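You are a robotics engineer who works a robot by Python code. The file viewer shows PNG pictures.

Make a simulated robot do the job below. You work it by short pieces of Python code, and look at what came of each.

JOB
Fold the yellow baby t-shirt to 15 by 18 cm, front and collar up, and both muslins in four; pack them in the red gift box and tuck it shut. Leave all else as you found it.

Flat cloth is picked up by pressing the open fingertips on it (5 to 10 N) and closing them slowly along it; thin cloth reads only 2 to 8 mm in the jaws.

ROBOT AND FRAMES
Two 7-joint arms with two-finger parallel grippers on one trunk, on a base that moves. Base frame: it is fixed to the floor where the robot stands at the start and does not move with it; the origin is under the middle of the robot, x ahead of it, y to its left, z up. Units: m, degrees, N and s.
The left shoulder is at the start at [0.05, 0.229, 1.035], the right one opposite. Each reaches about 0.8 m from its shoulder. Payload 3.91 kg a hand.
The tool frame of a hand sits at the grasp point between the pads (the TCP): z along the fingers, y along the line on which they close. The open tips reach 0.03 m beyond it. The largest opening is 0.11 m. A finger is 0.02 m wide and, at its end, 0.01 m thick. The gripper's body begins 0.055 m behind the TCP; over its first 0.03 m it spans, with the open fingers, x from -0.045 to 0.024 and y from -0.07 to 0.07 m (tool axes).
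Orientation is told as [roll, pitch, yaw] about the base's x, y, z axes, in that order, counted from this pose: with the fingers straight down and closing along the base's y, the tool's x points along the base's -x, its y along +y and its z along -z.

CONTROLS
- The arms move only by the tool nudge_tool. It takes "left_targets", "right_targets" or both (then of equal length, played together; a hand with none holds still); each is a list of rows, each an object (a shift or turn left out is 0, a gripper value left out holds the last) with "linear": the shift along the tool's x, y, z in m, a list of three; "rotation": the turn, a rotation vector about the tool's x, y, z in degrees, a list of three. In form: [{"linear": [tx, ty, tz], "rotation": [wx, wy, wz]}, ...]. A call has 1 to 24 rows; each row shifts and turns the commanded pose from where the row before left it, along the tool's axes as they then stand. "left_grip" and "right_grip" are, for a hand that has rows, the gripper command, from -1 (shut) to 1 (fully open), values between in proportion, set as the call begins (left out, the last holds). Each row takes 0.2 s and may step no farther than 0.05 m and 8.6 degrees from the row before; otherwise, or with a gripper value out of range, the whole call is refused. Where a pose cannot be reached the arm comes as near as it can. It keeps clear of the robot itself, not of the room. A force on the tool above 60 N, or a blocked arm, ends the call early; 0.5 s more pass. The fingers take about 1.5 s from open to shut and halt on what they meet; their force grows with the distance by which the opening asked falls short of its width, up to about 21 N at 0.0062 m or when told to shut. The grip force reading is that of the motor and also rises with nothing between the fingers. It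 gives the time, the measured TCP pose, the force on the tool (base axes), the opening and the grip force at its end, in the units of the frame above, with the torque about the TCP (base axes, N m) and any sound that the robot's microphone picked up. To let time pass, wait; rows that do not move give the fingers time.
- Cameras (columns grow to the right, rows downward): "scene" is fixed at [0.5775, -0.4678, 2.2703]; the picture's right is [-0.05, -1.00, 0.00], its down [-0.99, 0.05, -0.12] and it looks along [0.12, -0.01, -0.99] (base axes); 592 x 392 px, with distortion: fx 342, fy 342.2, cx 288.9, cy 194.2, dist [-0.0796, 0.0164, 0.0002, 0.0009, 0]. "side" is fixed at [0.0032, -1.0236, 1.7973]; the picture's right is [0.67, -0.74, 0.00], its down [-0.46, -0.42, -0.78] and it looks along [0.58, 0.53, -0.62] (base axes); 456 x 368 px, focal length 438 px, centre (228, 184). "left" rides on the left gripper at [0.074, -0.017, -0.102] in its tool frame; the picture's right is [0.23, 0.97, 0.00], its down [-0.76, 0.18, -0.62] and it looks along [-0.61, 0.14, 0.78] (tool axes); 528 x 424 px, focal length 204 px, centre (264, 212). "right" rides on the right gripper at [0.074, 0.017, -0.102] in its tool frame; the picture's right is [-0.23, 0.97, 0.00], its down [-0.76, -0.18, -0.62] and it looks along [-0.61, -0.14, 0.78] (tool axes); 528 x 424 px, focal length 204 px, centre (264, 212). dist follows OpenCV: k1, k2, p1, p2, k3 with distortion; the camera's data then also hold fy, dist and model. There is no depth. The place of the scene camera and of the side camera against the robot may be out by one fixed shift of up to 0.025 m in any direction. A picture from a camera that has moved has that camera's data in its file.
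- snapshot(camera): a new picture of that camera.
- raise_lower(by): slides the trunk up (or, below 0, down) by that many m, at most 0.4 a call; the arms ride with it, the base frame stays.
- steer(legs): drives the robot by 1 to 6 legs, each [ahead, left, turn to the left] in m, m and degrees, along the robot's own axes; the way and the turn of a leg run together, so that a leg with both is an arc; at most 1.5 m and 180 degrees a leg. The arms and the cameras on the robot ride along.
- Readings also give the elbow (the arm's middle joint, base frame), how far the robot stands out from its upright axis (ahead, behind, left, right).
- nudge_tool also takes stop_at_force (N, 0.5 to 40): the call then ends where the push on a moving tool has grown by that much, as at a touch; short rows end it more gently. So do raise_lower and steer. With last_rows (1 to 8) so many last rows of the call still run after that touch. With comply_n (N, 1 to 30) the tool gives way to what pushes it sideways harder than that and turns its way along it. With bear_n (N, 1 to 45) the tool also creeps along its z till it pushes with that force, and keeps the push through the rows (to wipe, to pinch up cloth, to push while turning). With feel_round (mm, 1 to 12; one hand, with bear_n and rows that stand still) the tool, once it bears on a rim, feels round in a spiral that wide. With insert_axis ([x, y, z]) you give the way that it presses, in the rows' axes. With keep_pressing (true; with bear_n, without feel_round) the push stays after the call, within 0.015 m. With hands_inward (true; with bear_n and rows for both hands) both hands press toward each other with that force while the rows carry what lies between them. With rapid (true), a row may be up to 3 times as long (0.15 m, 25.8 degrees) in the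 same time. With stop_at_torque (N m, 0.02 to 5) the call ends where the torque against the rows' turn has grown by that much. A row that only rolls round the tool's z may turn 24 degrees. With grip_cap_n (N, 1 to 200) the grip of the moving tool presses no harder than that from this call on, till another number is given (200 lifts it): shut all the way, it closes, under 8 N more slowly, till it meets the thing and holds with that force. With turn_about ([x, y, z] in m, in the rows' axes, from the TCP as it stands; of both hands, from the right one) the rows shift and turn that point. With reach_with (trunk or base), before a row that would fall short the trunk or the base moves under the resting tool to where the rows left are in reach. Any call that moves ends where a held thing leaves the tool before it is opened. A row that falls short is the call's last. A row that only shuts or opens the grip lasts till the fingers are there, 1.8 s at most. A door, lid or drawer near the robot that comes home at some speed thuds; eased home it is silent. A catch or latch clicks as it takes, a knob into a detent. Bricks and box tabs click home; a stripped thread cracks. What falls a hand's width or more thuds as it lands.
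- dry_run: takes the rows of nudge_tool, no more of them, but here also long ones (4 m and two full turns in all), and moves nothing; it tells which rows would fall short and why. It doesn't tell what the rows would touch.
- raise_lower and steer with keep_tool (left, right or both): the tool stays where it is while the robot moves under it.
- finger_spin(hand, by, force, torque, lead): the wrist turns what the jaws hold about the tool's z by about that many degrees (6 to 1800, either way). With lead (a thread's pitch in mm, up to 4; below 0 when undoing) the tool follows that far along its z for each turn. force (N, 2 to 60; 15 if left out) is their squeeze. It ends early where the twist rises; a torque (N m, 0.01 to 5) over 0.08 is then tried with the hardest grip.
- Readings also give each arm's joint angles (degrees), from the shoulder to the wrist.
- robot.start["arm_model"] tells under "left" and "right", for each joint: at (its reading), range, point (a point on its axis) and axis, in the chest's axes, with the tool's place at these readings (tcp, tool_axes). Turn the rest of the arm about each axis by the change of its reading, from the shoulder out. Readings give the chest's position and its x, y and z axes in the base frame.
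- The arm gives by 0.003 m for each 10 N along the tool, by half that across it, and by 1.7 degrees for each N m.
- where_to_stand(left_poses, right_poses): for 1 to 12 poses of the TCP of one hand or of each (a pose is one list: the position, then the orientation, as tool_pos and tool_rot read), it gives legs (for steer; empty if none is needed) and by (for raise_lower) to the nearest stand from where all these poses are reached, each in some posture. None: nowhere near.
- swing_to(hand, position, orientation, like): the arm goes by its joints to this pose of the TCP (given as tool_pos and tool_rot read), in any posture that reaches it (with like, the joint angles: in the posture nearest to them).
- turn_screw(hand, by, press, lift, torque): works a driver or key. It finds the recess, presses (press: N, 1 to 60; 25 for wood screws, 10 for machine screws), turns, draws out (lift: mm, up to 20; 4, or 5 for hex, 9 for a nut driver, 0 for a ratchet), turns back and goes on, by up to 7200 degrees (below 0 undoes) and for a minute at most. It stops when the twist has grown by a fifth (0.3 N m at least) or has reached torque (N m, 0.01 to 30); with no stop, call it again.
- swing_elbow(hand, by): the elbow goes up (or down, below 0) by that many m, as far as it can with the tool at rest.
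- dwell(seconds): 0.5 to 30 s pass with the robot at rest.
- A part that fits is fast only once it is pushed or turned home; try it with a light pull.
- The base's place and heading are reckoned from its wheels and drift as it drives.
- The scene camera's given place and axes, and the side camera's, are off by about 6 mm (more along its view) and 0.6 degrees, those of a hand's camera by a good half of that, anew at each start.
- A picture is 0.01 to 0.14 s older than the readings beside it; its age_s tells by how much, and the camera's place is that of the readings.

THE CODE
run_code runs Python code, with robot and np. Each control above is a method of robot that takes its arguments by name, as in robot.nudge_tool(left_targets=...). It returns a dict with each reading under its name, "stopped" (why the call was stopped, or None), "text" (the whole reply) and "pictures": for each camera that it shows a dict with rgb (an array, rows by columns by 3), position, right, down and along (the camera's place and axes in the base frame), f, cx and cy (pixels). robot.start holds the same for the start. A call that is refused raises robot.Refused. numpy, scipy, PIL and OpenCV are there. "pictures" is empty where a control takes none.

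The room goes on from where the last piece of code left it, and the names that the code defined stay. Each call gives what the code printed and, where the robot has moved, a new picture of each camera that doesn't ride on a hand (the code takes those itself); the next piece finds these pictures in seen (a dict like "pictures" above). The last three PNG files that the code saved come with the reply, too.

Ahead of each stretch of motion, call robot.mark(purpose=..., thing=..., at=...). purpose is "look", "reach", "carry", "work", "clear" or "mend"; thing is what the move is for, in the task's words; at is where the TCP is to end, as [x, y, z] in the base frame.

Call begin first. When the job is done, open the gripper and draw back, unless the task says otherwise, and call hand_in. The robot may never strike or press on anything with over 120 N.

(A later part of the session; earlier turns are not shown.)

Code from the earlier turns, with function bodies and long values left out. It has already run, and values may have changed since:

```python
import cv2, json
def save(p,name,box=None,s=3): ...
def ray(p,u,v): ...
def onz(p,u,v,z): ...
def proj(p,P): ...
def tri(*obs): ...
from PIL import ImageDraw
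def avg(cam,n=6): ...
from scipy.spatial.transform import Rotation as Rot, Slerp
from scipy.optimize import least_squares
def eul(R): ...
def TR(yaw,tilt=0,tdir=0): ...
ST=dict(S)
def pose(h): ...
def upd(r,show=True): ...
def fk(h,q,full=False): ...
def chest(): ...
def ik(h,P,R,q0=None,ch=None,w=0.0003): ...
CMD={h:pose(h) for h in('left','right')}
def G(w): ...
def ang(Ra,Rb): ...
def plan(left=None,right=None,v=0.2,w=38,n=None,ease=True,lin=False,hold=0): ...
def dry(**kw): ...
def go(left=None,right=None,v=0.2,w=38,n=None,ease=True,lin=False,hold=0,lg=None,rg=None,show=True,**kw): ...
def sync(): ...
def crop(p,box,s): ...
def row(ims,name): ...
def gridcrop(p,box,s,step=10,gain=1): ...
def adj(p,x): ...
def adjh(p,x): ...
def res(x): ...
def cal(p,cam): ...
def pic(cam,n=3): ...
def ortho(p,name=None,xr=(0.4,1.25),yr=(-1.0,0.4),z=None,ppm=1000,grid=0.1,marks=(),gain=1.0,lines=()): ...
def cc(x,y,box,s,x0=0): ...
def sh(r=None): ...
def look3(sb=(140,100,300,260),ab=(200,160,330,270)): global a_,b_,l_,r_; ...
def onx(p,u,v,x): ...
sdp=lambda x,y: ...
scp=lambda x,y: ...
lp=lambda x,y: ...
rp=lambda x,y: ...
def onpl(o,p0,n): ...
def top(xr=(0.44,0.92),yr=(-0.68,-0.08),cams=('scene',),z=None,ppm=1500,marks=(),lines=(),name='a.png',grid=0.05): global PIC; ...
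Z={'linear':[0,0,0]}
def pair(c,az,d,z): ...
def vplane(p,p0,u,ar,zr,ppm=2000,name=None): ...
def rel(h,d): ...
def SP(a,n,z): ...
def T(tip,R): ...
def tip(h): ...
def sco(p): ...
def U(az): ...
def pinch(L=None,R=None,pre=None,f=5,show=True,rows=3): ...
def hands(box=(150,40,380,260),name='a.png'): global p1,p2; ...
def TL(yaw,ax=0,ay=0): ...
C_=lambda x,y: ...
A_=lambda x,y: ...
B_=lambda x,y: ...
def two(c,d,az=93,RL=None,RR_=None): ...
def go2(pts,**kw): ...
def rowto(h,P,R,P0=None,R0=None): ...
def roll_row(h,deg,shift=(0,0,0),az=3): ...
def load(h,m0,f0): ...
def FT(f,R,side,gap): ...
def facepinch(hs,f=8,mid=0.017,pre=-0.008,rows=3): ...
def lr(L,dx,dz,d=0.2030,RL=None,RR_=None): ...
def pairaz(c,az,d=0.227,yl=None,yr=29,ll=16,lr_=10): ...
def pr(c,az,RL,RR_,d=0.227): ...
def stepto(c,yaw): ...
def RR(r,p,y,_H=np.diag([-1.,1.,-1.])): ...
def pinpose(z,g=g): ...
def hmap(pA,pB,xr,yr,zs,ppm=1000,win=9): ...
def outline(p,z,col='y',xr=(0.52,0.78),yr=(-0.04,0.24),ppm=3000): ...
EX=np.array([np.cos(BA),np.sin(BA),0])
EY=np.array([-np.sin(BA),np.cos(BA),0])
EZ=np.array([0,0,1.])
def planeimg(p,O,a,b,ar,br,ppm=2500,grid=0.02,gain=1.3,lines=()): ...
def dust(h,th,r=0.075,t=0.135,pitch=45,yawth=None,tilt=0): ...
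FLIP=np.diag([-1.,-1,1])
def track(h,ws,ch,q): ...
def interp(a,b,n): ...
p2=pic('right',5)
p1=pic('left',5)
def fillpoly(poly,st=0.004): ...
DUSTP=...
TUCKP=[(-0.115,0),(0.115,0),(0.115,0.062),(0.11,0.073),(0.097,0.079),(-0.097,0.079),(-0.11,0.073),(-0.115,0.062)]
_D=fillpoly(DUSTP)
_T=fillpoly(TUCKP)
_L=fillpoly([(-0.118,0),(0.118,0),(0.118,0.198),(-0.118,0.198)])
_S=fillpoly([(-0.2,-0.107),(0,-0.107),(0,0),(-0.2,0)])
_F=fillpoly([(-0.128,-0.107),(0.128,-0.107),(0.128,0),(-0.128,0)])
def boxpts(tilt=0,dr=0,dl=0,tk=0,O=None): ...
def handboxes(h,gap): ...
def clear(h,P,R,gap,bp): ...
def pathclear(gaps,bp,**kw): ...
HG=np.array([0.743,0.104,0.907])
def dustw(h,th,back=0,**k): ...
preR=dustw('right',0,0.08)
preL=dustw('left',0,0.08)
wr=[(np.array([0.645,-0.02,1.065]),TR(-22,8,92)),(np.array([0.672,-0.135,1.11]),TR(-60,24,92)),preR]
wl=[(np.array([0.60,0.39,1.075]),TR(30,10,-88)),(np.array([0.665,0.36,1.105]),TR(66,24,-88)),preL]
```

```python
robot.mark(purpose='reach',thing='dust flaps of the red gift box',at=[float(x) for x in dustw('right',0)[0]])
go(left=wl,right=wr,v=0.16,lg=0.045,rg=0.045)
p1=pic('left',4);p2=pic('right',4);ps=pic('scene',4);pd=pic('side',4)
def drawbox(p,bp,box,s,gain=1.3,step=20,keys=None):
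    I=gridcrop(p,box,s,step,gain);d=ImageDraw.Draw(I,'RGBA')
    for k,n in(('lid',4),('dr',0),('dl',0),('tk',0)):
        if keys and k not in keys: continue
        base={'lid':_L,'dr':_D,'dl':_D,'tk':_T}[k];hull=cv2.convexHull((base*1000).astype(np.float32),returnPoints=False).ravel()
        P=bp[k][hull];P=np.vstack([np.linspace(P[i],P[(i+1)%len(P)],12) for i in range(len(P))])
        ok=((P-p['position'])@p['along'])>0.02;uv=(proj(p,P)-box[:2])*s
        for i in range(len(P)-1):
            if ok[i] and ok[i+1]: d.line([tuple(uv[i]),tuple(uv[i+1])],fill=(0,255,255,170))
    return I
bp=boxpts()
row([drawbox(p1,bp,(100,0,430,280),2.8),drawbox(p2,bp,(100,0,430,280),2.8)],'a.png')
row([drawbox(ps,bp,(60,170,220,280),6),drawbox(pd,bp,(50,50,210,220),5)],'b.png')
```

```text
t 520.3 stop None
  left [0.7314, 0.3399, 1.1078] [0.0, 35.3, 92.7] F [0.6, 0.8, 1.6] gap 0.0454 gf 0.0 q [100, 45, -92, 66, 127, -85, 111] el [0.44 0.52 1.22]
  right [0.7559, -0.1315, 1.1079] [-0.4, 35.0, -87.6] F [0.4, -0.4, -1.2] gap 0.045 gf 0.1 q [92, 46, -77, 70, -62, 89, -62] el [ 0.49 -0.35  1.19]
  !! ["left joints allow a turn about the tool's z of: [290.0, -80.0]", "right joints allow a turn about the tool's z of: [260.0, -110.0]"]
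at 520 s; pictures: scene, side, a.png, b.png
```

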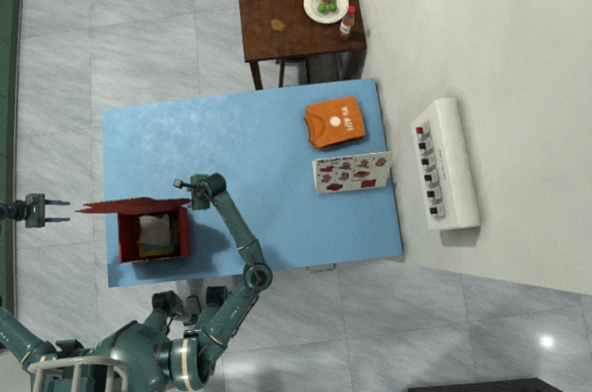

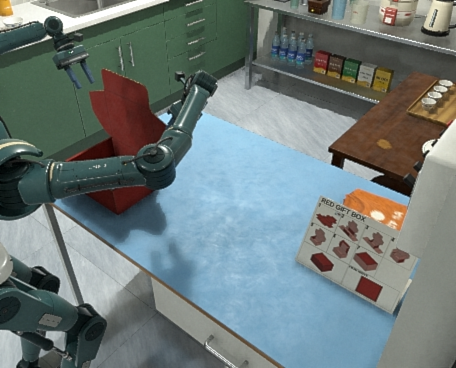

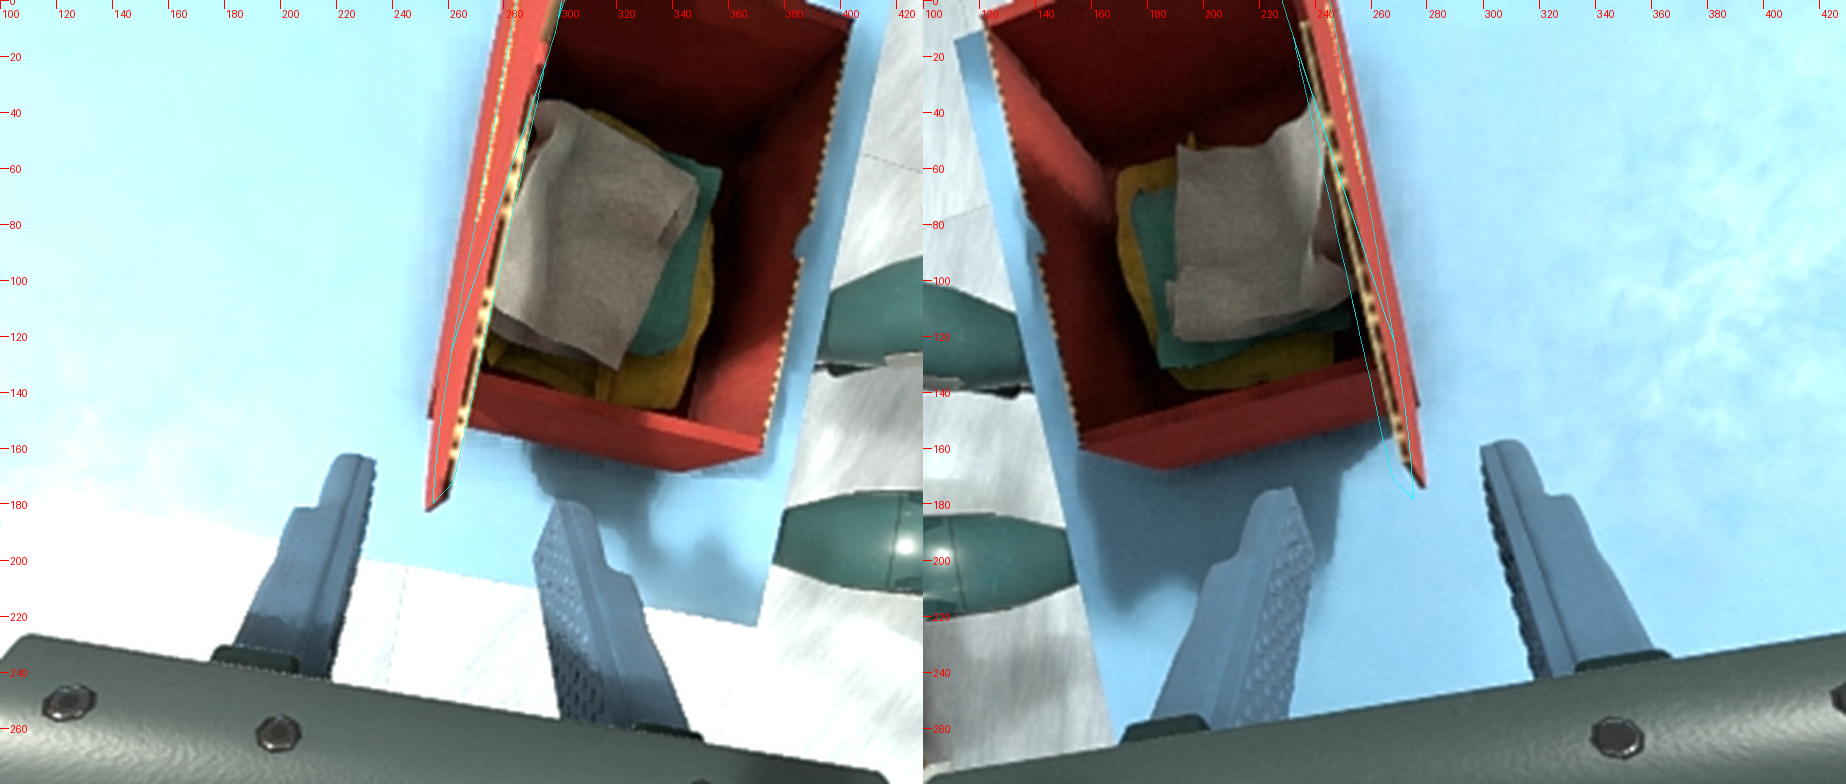

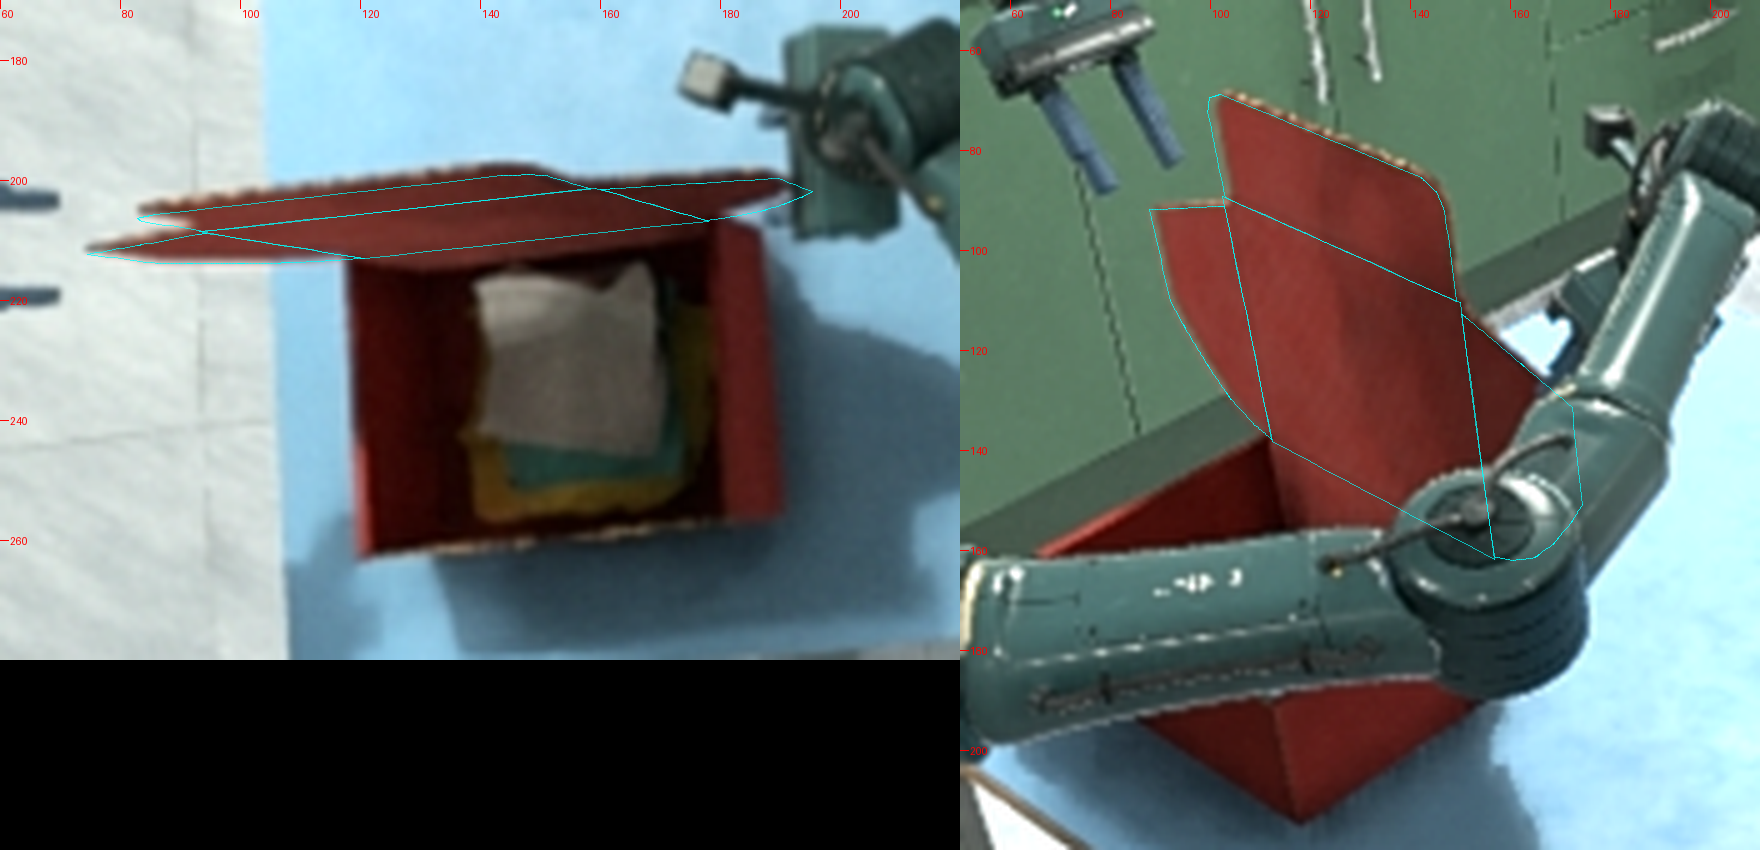

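```python
HG=np.array([0.7445,0.106,0.907])
go(left=[dustw('left',0)],right=[dustw('right',0)],v=0.09,lg=0.02,rg=0.02,show=False)
upd(robot.nudge_tool(left_targets=[Z]*2,right_targets=[Z]*2,left_grip=G(0.007),right_grip=G(0.007)))
B0={h:(np.array(ST[h+'_ft_force']),np.array(ST[h+'_moment'])) for h in('left','right')};print(B0)
wl=[dustw('left',th) for th in range(5,51,5)];wr=[dustw('right',th) for th in range(5,51,5)]
d=dry(left=wl,right=wr,w=30)
if 'every row' in d['text']:
    robot.mark(purpose='work',thing='dust flaps of the red gift box',at=[float(x) for x in dustw('right',100)[0]])
    go(left=wl,right=wr,w=30)
    print({h:(ST[h+'_ft_force'],ST[h+'_moment']) for h in('left','right')})
    p1=pic('left',3);p2=pic('right',3);ps=pic('scene',4);pd=pic('side',4)
    bp=boxpts(0,50,50)
    row([drawbox(p1,bp,(100,0,430,280),2.8),drawbox(p2,bp,(100,0,430,280),2.8)],'a.png')
    row([drawbox(ps,bp,(60,170,220,280),6),drawbox(pd,bp,(50,50,210,220),5)],'b.png')
```

```text
t 522.7 stop None
  left [0.7347, 0.2964, 1.0411] [0.0, 34.7, 92.8] F [0.7, 0.9, 1.5] gap 0.0068 gf 0.0 q [95, 43, -95, 71, 125, -74, 113] el [0.45 0.51 1.2 ]
  right [0.7539, -0.0839, 1.0413] [0.2, 34.9, -86.8] F [0.4, -0.2, -1.1] gap 0.0079 gf 0.6 q [85, 44, -79, 75, -66, 79, -61] el [ 0.5  -0.34  1.16]
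  !! ["left joints allow a turn about the tool's z of: [290.0, -70.0]", "right joints allow a turn about the tool's z of: [260.0, -110.0]"]
{'left': (array([0.7, 0.9, 1.5]), array([ 0.  ,  0.08, -0.06])), 'right': (array([ 0.4, -0.2, -1.1]), array([0.13, 0.05, 0.03]))}
dry 10 rows: every row is in reach
t 526.8 stop None
  left [0.6814, 0.2666, 1.0422] [-0.4, 34.9, 142.4] F [-0.4, 0.4, 1.0] gap 0.0083 gf 2.5 q [39, 18, -11, 112, 44, -110, 172] el [0.42 0.4  0.96]
  right [0.6985, -0.0604, 1.0424] [0.2, 34.9, -136.9] F [1.0, -0.4, -2.1] gap 0.0072 gf 1.5 q [92, 56, -89, 113, -100, 59, 22] el [ 0.46 -0.39  1.19]
  !! ["left joints allow a turn about the tool's z of: [360.0, 0.0]", "right joints allow a turn about the tool's z of: [150.0, -190.0]"]
{'left': ([-0.4, 0.4, 1.0], [-0.05, 0.04, -0.1]), 'right': ([1.0, -0.4, -2.1], [0.13, 0.03, 0.11])}
at 527 s; pictures: scene, side, a.png, b.png
```

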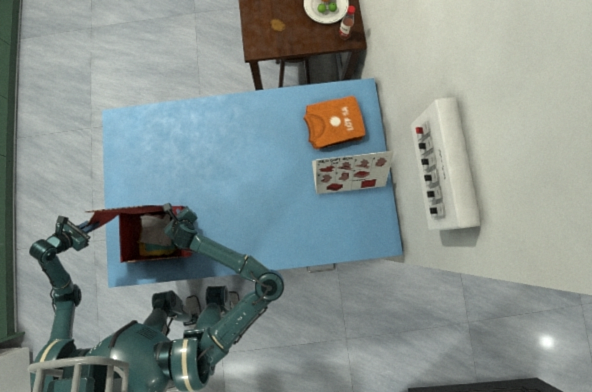

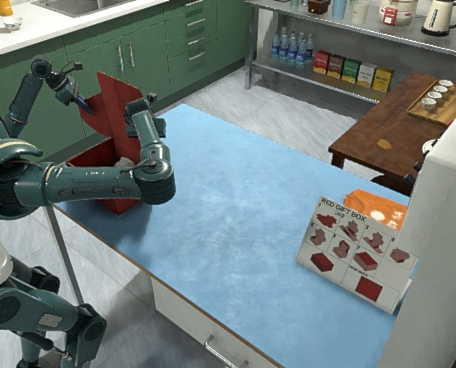

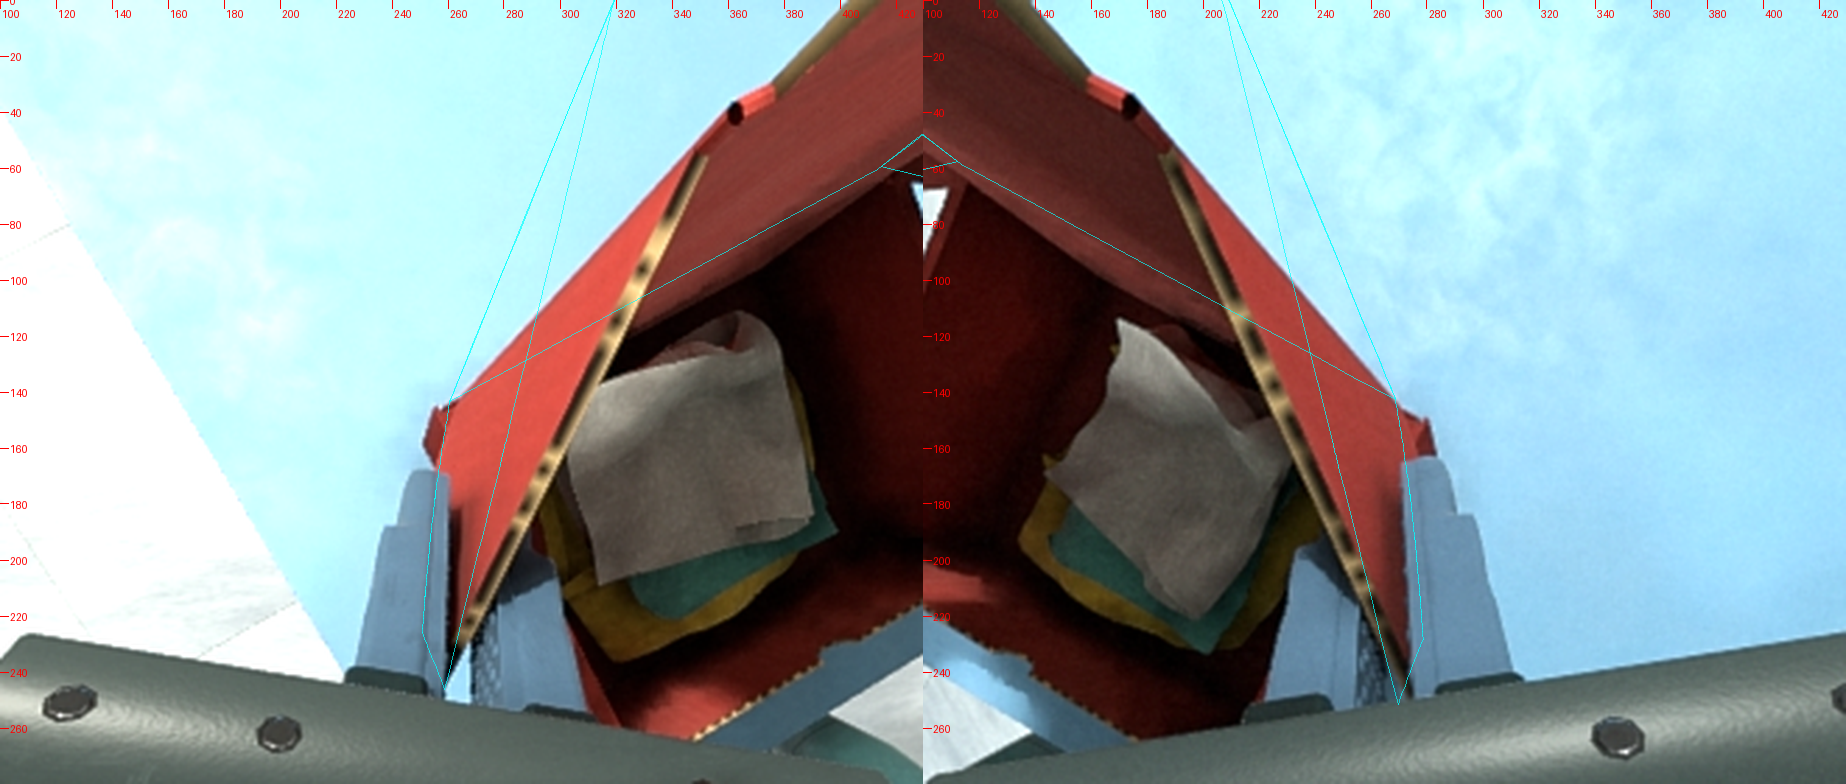

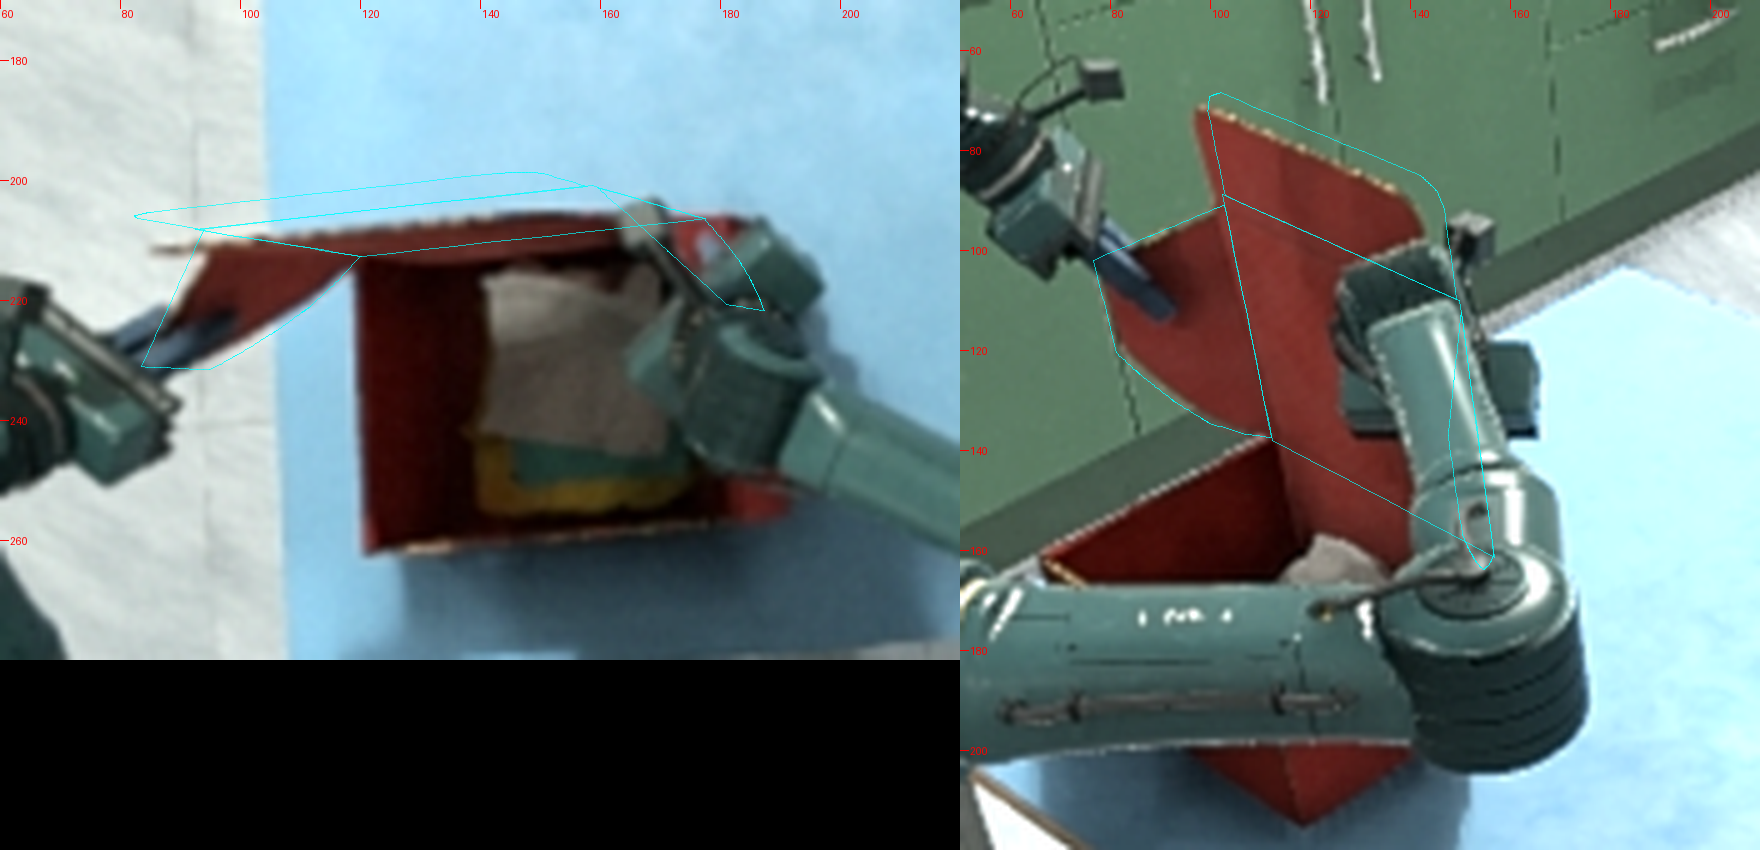

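```python
def fitbox(obs,x0,free):
    """obs: list of (picture,u,v,part,(a,b)); x=[tilt,dr,dl,tk]"""
    def pt(x,part,ab):
        Q=Rot.from_rotvec(-EY*np.radians(x[0])).as_matrix()
        if part=='lid': v=ab[0]*EY+ab[1]*EZ
        elif part=='tk': a=np.radians(x[3]);v=0.198*EZ+ab[0]*EY+ab[1]*(EZ*np.cos(a)-EX*np.sin(a))
        else:
            sg=-1 if part=='dr' else 1;a=np.radians(x[1] if part=='dr' else x[2]);v=sg*0.118*EY+ab[0]*(sg*EY*np.cos(a)-EX*np.sin(a))+ab[1]*EZ
        return HG+Q@v
    x=np.array(x0,float)
    def f(z):
        x[free]=z;return np.concatenate([proj(p,pt(x,part,ab))[0]-[u,v] for p,u,v,part,ab in obs])
    s=least_squares(f,x[free].copy());x[free]=s.x;print('fit',x.round(1),s.fun.round(1));return x
x50=fitbox([(p1,349,55,'dl',(0.003,0.189)),(p1,363,40,'lid',(0.118,0.198)),(p2,187,54,'dr',(0.003,0.189)),(p2,174,37,'lid',(-0.118,0.198))],[4,42,42,0],[0])
upd(robot.nudge_tool(left_targets=[Z]*2,left_grip=G(0.062)))
print({h:(ST[h+'_ft_force'],ST[h+'_moment']) for h in('left','right')})
p1=pic('left',3);p2=pic('right',3);ps=pic('scene',4);pd=pic('side',4)
bp=boxpts(4,44,25)
row([drawbox(p1,bp,(100,0,430,280),2.8),drawbox(p2,bp,(100,0,430,280),2.8)],'a.png')
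row([drawbox(ps,bp,(60,170,220,280),6),drawbox(pd,bp,(50,50,210,220),5)],'b.png')
```

```text
fit [ 5.6 42.  42.   0. ] [-11.7   9.5  -7.6  -0.4  -2.5   3.3 -10.6  -8. ]
t 528.0 stop None
  left [0.6817, 0.267, 1.0423] [-0.3, 35.0, 142.9] F [0.1, 0.3, 1.3] gap 0.0616 gf 0.4 q [39, 18, -11, 112, 44, -110, 173] el [0.42 0.4  0.96]
  right [0.6982, -0.0605, 1.0419] [0.0, 34.8, -136.9] F [0.1, 0.0, -1.6] gap 0.0076 gf 3.1 q [92, 56, -89, 113, -100, 59, 22] el [ 0.46 -0.39  1.19]
  !! ["left joints allow a turn about the tool's z of: [360.0, 0.0]"]
{'left': ([0.1, 0.3, 1.3], [0.05, 0.03, 0.0]), 'right': ([0.1, 0.0, -1.6], [0.11, 0.08, 0.16])}
at 528 s; pictures: scene, side, a.png, b.png
```

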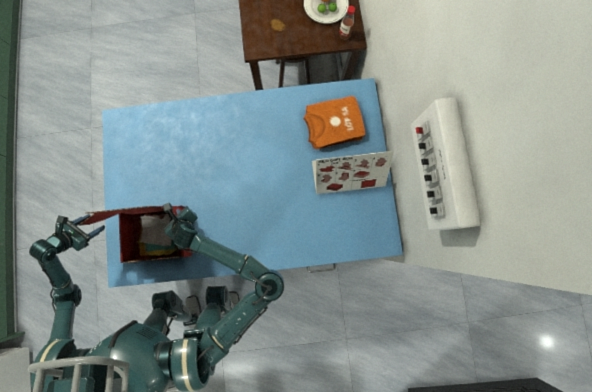

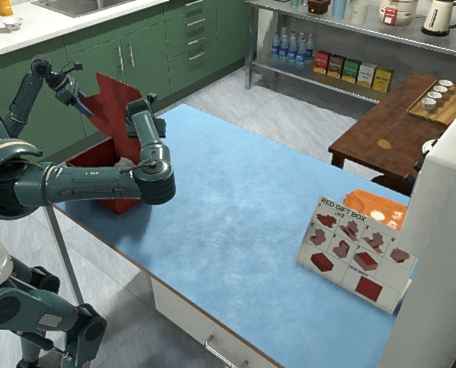

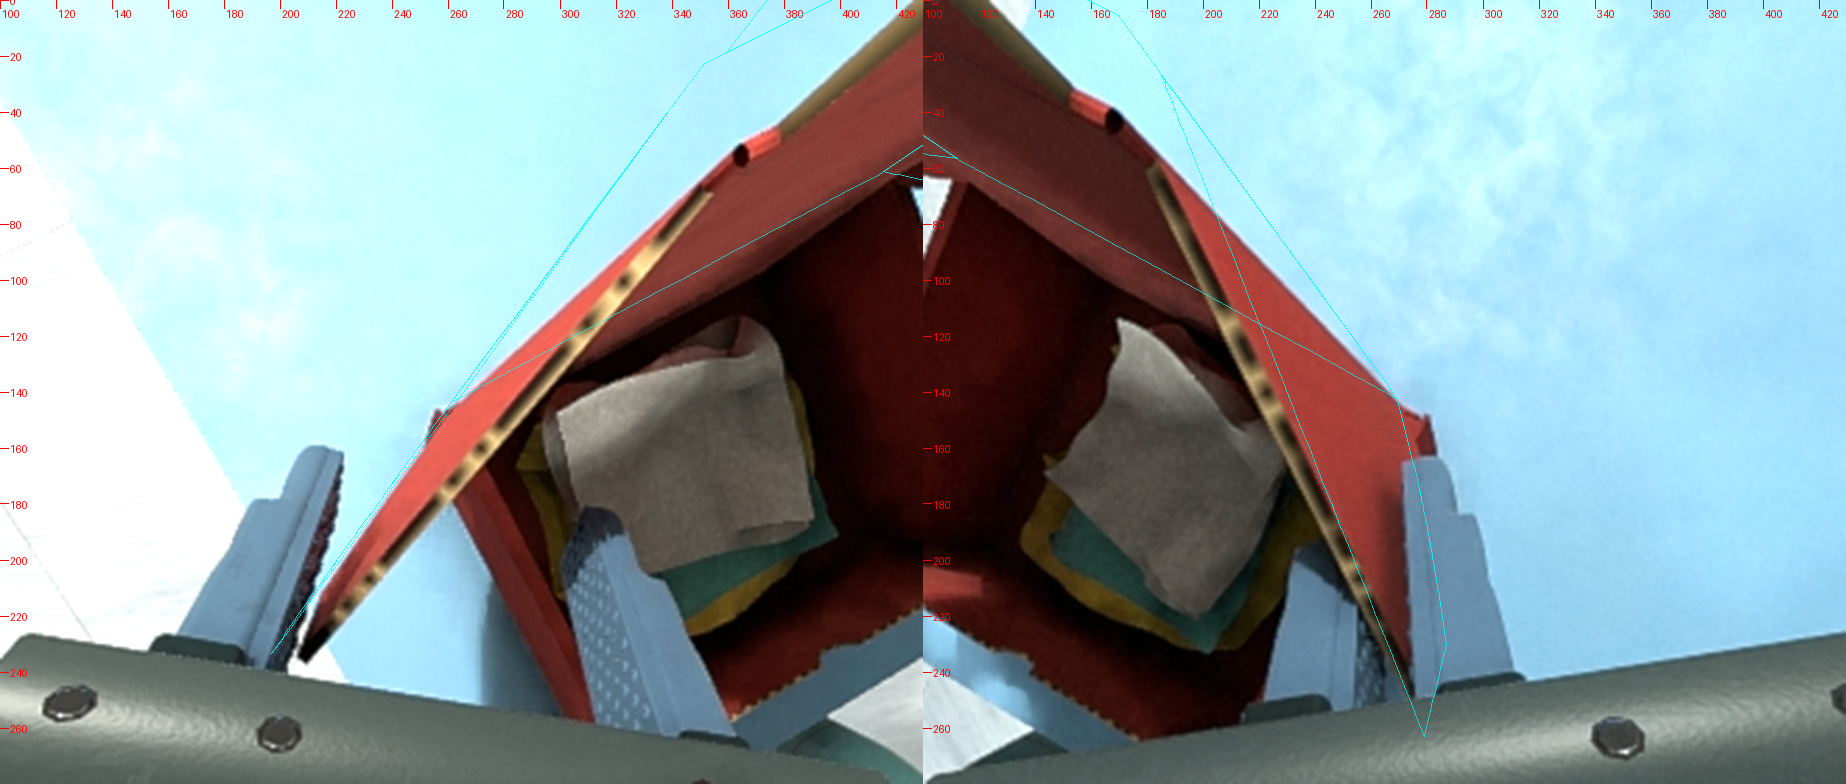

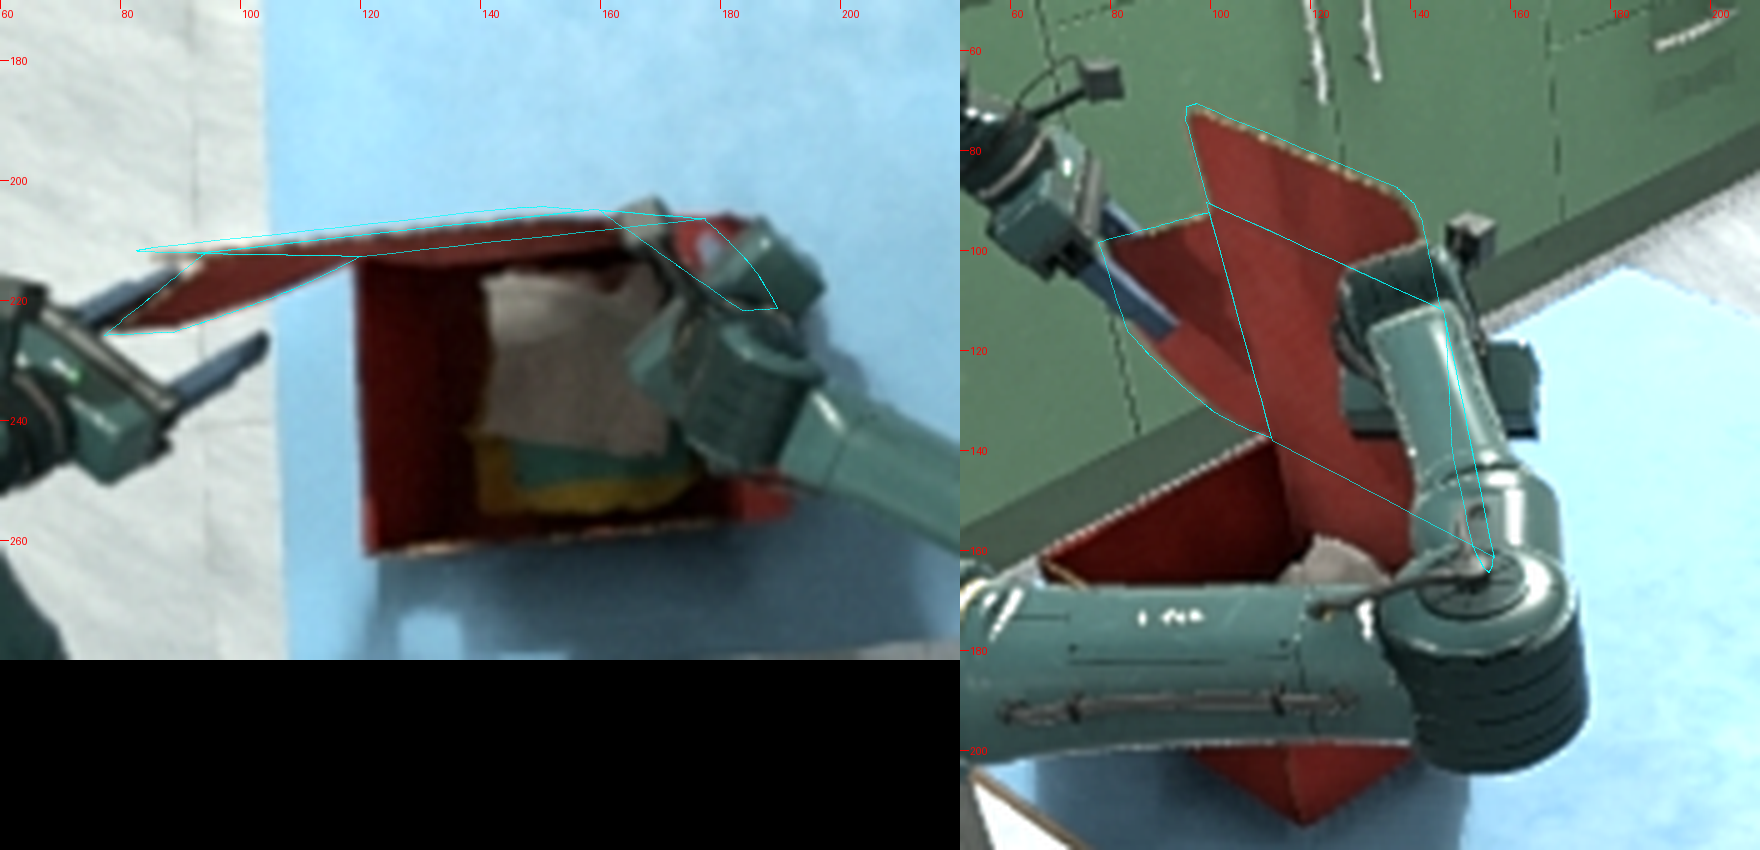

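```python
def QT(tilt): return Rot.from_rotvec(-EY*np.radians(tilt)).as_matrix()
def lpush(th,yh,pitch,tilt=0,r=0.063,t=0.112,gap=0.062):
    a=np.radians(th);f=HG+QT(tilt)@(0.118*EY+r*(EY*np.cos(a)-EX*np.sin(a))+t*EZ)
    az=2.8-(90-yh);R=TR(az,pitch,az)@FLIP
    out=EX*np.cos(np.radians(yh))+EY*np.sin(np.radians(yh));side=np.sign(R[:,1]@out)
    return FT(f,R,side,gap)
print(lpush(20.6,50,35,t=0.11)[0],pose('left')[0])
def tuckside(tilt,al,back=0,r=0.045,s=0.115):
    Q=QT(tilt);Q2=QT(tilt+al);u=Q2@EZ
    P=HG+Q@(0.198*EZ)+r*u+(s+back)*EY;z=-EY;x=u;y=np.cross(z,x)
    return (P,np.stack([x,y,z],1))
LP=[lpush(32,42,38),lpush(45,32,42),lpush(60,22,47),lpush(75,14,52),lpush(90,8,55)]
LT=[lpush(90,8,55+k*0.3,tilt=k) for k in(14,28,42)]
LS=[tuckside(42,0,0.06)]+[tuckside(42,a) for a in(0,30,60,88)]
RP=[dustw('right',th,pitch=35-(th-50)*5/45) for th in(59,68,77,86,95)]
RT=[dustw('right',95,pitch=30,tilt=k) for k in(14,28,42)]
def dryw(**W):
    a={}
    for h,ws in W.items():
        P,R=CMD[h];rows=[]
        for p,r in ws:
            rows.append({'linear':list(map(float,R.T@(p-P))),'rotation':list(map(float,np.degrees(Rot.from_matrix(R.T@r).as_rotvec())))});P,R=p,r
        a[h+'_targets']=rows
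    r=robot.dry_run(**a);print(r['text']);return r
dryw(left=LP+LT+LS);dryw(right=RP+RT);dryw(left=LP+LT,right=RP+RT)
for x in track('left',LP+LT+LS,None,np.array(ST['left_joint angles'])): print(x)
for x in track('right',RP+RT,None,np.array(ST['right_joint angles'])): print(x)
for w,(tl,th) in zip(RP+RT,[(0,59),(0,68),(0,77),(0,86),(0,95),(14,95),(28,95),(42,95)]): print(clear('right',*w,0.003,boxpts(tl,th,95)))
for w,(tl,th) in zip(LP+LT,[(0,38),(0,48),(0,63),(0,78),(0,93),(14,93),(28,93),(42,93)]): print(clear('left',*w,0.062,boxpts(tl,95,th)))
```

```text
[0.68126671 0.26738875 1.04157456] [0.6817 0.267  1.0423]
every row is in reach
every row is in reach
every row is in reach
(array([  37.,   19.,   -8.,  114.,   50., -108.,  166.]), 0.0, 0.0, array([0.41, 0.41, 0.96]))
(array([  34.,   19.,   -4.,  114.,   58., -107.,  157.]), 0.0, 0.0, array([0.4 , 0.41, 0.95]))
(array([  32.,   18.,   -1.,  112.,   66., -107.,  148.]), 0.0, 0.0, array([0.39, 0.41, 0.94]))
(array([  32.,   17.,    1.,  109.,   72., -107.,  140.]), 0.0, 0.0, array([0.39, 0.4 , 0.94]))
(array([  32.,   15.,    0.,  105.,   75., -107.,  136.]), 0.0, 0.0, array([0.39, 0.39, 0.94]))
(array([  24.,   14.,    4.,  110.,   78., -105.,  133.]), 0.0, 0.0, array([0.36, 0.39, 0.92]))
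(array([  17.,   13.,    7.,  112.,   79., -103.,  128.]), 0.0, 0.0, array([0.32, 0.38, 0.9 ]))
(array([  10.,   11.,    9.,  112.,   81., -101.,  121.]), 0.0, 0.0, array([0.29, 0.37, 0.89]))
(array([  22.,    7.,   21.,  108.,  105., -108.,   92.]), 0.0, 0.0, array([0.35, 0.36, 0.9 ]))
(array([  21.,    1.,   14.,  112.,   98., -103.,   92.]), 0.0, 0.0, array([0.35, 0.32, 0.9 ]))
(array([  17.,   -0.,   16.,  114.,   97., -105.,   60.]), 0.0, 0.0, array([0.33, 0.31, 0.89]))
(array([  14.,   -2.,   16.,  112.,   95., -106.,   26.]), 0.0, 0.0, array([0.32, 0.3 , 0.89]))
(array([  14.,   -2.,   17.,  109.,   94., -107.,   -7.]), 0.0, 0.0, array([0.32, 0.3 , 0.89]))
(array([  93.,   53.,  -90.,  117., -108.,   63.,   38.]), 0.0, 0.0, array([ 0.47, -0.38,  1.19]))
(array([  94.,   49.,  -90.,  118., -112.,   69.,   52.]), 0.0, 0.0, array([ 0.48, -0.37,  1.2 ]))
(array([  94.,   45.,  -91.,  118., -115.,   76.,   65.]), 0.0, 0.0, array([ 0.5 , -0.35,  1.2 ]))
(array([  95.,   40.,  -91.,  117., -116.,   82.,   76.]), 0.0, 0.0, array([ 0.51, -0.32,  1.2 ]))
(array([  95.,   35.,  -91.,  114., -115.,   87.,   86.]), 0.0, 0.0, array([ 0.53, -0.3 ,  1.2 ]))
(array([  91.,   36.,  -96.,  128., -136.,   90.,  100.]), 0.0, 0.0, array([ 0.52, -0.31,  1.19]))
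(array([  86.,   34., -107.,  135., -161.,   98.,  112.]), 0.0, 0.0, array([ 0.53, -0.3 ,  1.16]))
(array([ 106.,    6., -144.,  133., -161.,  103.,  155.]), 0.001, 0.7, array([ 0.55, -0.16,  1.25]))
{'lid': (0.047, 'f-'), 'dr': (0.001, 'f+'), 'dl': (0.214, 'body'), 'tk': (0.034, 'cam'), 'wall': (0.105, 'f-')}
{'lid': (0.047, 'f+'), 'dr': (0.001, 'f+'), 'dl': (0.197, 'body'), 'tk': (0.031, 'cam'), 'wall': (0.104, 'f-')}
{'lid': (0.048, 'f-'), 'dr': (0.001, 'f+'), 'dl': (0.181, 'body'), 'tk': (0.029, 'cam'), 'wall': (0.104, 'f+')}
{'lid': (0.048, 'f+'), 'dr': (0.001, 'f+'), 'dl': (0.167, 'body'), 'tk': (0.026, 'cam'), 'wall': (0.104, 'f+')}
{'lid': (0.047, 'f-'), 'dr': (0.001, 'f+'), 'dl': (0.149, 'body'), 'tk': (0.023, 'cam'), 'wall': (0.104, 'f+')}
{'lid': (0.047, 'f-'), 'dr': (0.001, 'f+'), 'dl': (0.149, 'body'), 'tk': (0.023, 'cam'), 'wall': (0.085, 'f+')}
{'lid': (0.047, 'f-'), 'dr': (0.001, 'f+'), 'dl': (0.149, 'body'), 'tk': (0.023, 'cam'), 'wall': (0.061, 'f+')}
{'lid': (0.047, 'f-'), 'dr': (0.001, 'f+'), 'dl': (0.149, 'body'), 'tk': (0.023, 'cam'), 'wall': (0.028, 'body')}
{'lid': (0.055, 'f-'), 'dr': (0.226, 'f+'), 'dl': (0.004, 'F-'), 'tk': (0.052, 'cam'), 'wall': (0.106, 'f+')}
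{'lid': (0.054, 'f-'), 'dr': (0.227, 'f+'), 'dl': (0.001, 'f-'), 'tk': (0.062, 'cam'), 'wall': (0.105, 'f+')}
{'lid': (0.051, 'f-'), 'dr': (0.227, 'f+'), 'dl': (0.001, 'f-'), 'tk': (0.07, 'cam'), 'wall': (0.105, 'f+')}
{'lid': (0.05, 'f-'), 'dr': (0.223, 'f+'), 'dl': (0.0, 'f-'), 'tk': (0.073, 'cam'), 'wall': (0.104, 'f+')}
{'lid': (0.048, 'F-'), 'dr': (0.216, 'f+'), 'dl': (0.0, 'f-'), 'tk': (0.068, 'cam'), 'wall': (0.104, 'f-')}
{'lid': (0.044, 'F-'), 'dr': (0.216, 'f+'), 'dl': (0.0, 'f-'), 'tk': (0.053, 'cam'), 'wall': (0.085, 'f-')}
{'lid': (0.042, 'F-'), 'dr': (0.215, 'f+'), 'dl': (0.0, 'f-'), 'tk': (0.055, 'cam'), 'wall': (0.06, 'f-')}
{'lid': (0.042, 'F-'), 'dr': (0.215, 'f+'), 'dl': (0.0, 'f-'), 'tk': (0.06, 'cam'), 'wall': (0.032, 'f-')}
at 528 s; pictures: scene, side
```

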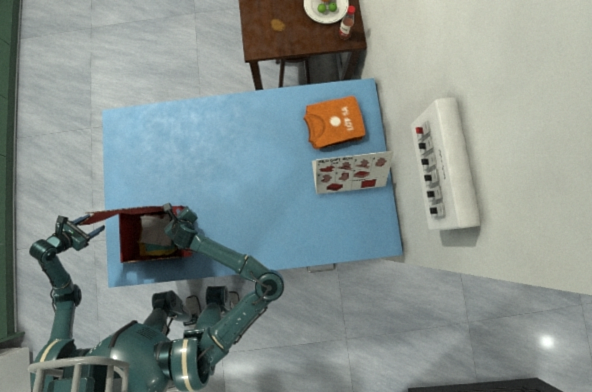

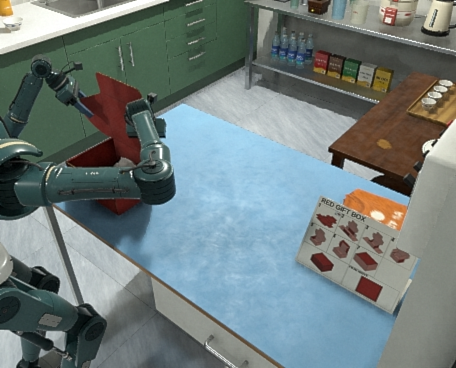

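```python
upd(robot.nudge_tool(right_targets=[Z]*2,right_grip=-1,grip_cap_n=8))
d=dry(left=LP,right=RP,w=22,v=0.05)
if 'every row' in d['text']:
    go(left=LP,right=RP,w=22,v=0.05)
    print({h:(ST[h+'_ft_force'],ST[h+'_moment']) for h in('left','right')})
    p1=pic('left',3);p2=pic('right',3);ps=pic('scene',4);pd=pic('side',4)
    bp=boxpts(0,95,93)
    row([drawbox(p1,bp,(100,0,430,280),2.8),drawbox(p2,bp,(100,0,430,280),2.8)],'a.png')
    row([drawbox(ps,bp,(60,170,220,280),6),drawbox(pd,bp,(50,50,210,220),5)],'b.png')
```

```text
t 529.1 stop None
  left [0.6817, 0.2671, 1.0421] [-0.3, 35.0, 142.9] F [0.0, 0.2, 1.1] gap 0.0616 gf 0.5 q [39, 18, -11, 112, 44, -110, 173] el [0.42 0.4  0.96]
  right [0.698, -0.0604, 1.0422] [0.5, 34.9, -136.6] F [0.7, 0.1, -1.4] gap 0.0043 gf 8.7 q [92, 56, -89, 114, -101, 59, 22] el [ 0.46 -0.39  1.19]
  !! ["right joints allow a turn about the tool's z of: [150.0, -190.0]"]
dry 13 rows: every row is in reach
t 532.2 stop None
  left [0.6406, 0.2418, 1.0374] [-0.2, 54.9, 101.3] F [0.1, 7.0, 3.7] gap 0.0619 gf 1.1 q [33, 25, -7, 106, 83, -98, 138] el [0.38 0.44 0.95]
  right [0.6782, -0.0108, 1.0426] [0.1, 30.4, 177.5] F [0.6, -4.7, 1.1] gap 0.0029 gf 7.9 q [95, 35, -90, 114, -116, 88, 86] el [ 0.53 -0.3   1.2 ]
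  !! ["left joints allow a turn about the tool's z of: [310.0, -30.0]", "right joints allow a turn about the tool's z of: [110.0, -260.0]"]
{'left': ([0.1, 7.0, 3.7], [0.21, 0.1, 0.09]), 'right': ([0.6, -4.7, 1.1], [-0.06, -0.11, -0.24])}
at 532 s; pictures: scene, side, a.png, b.png
```

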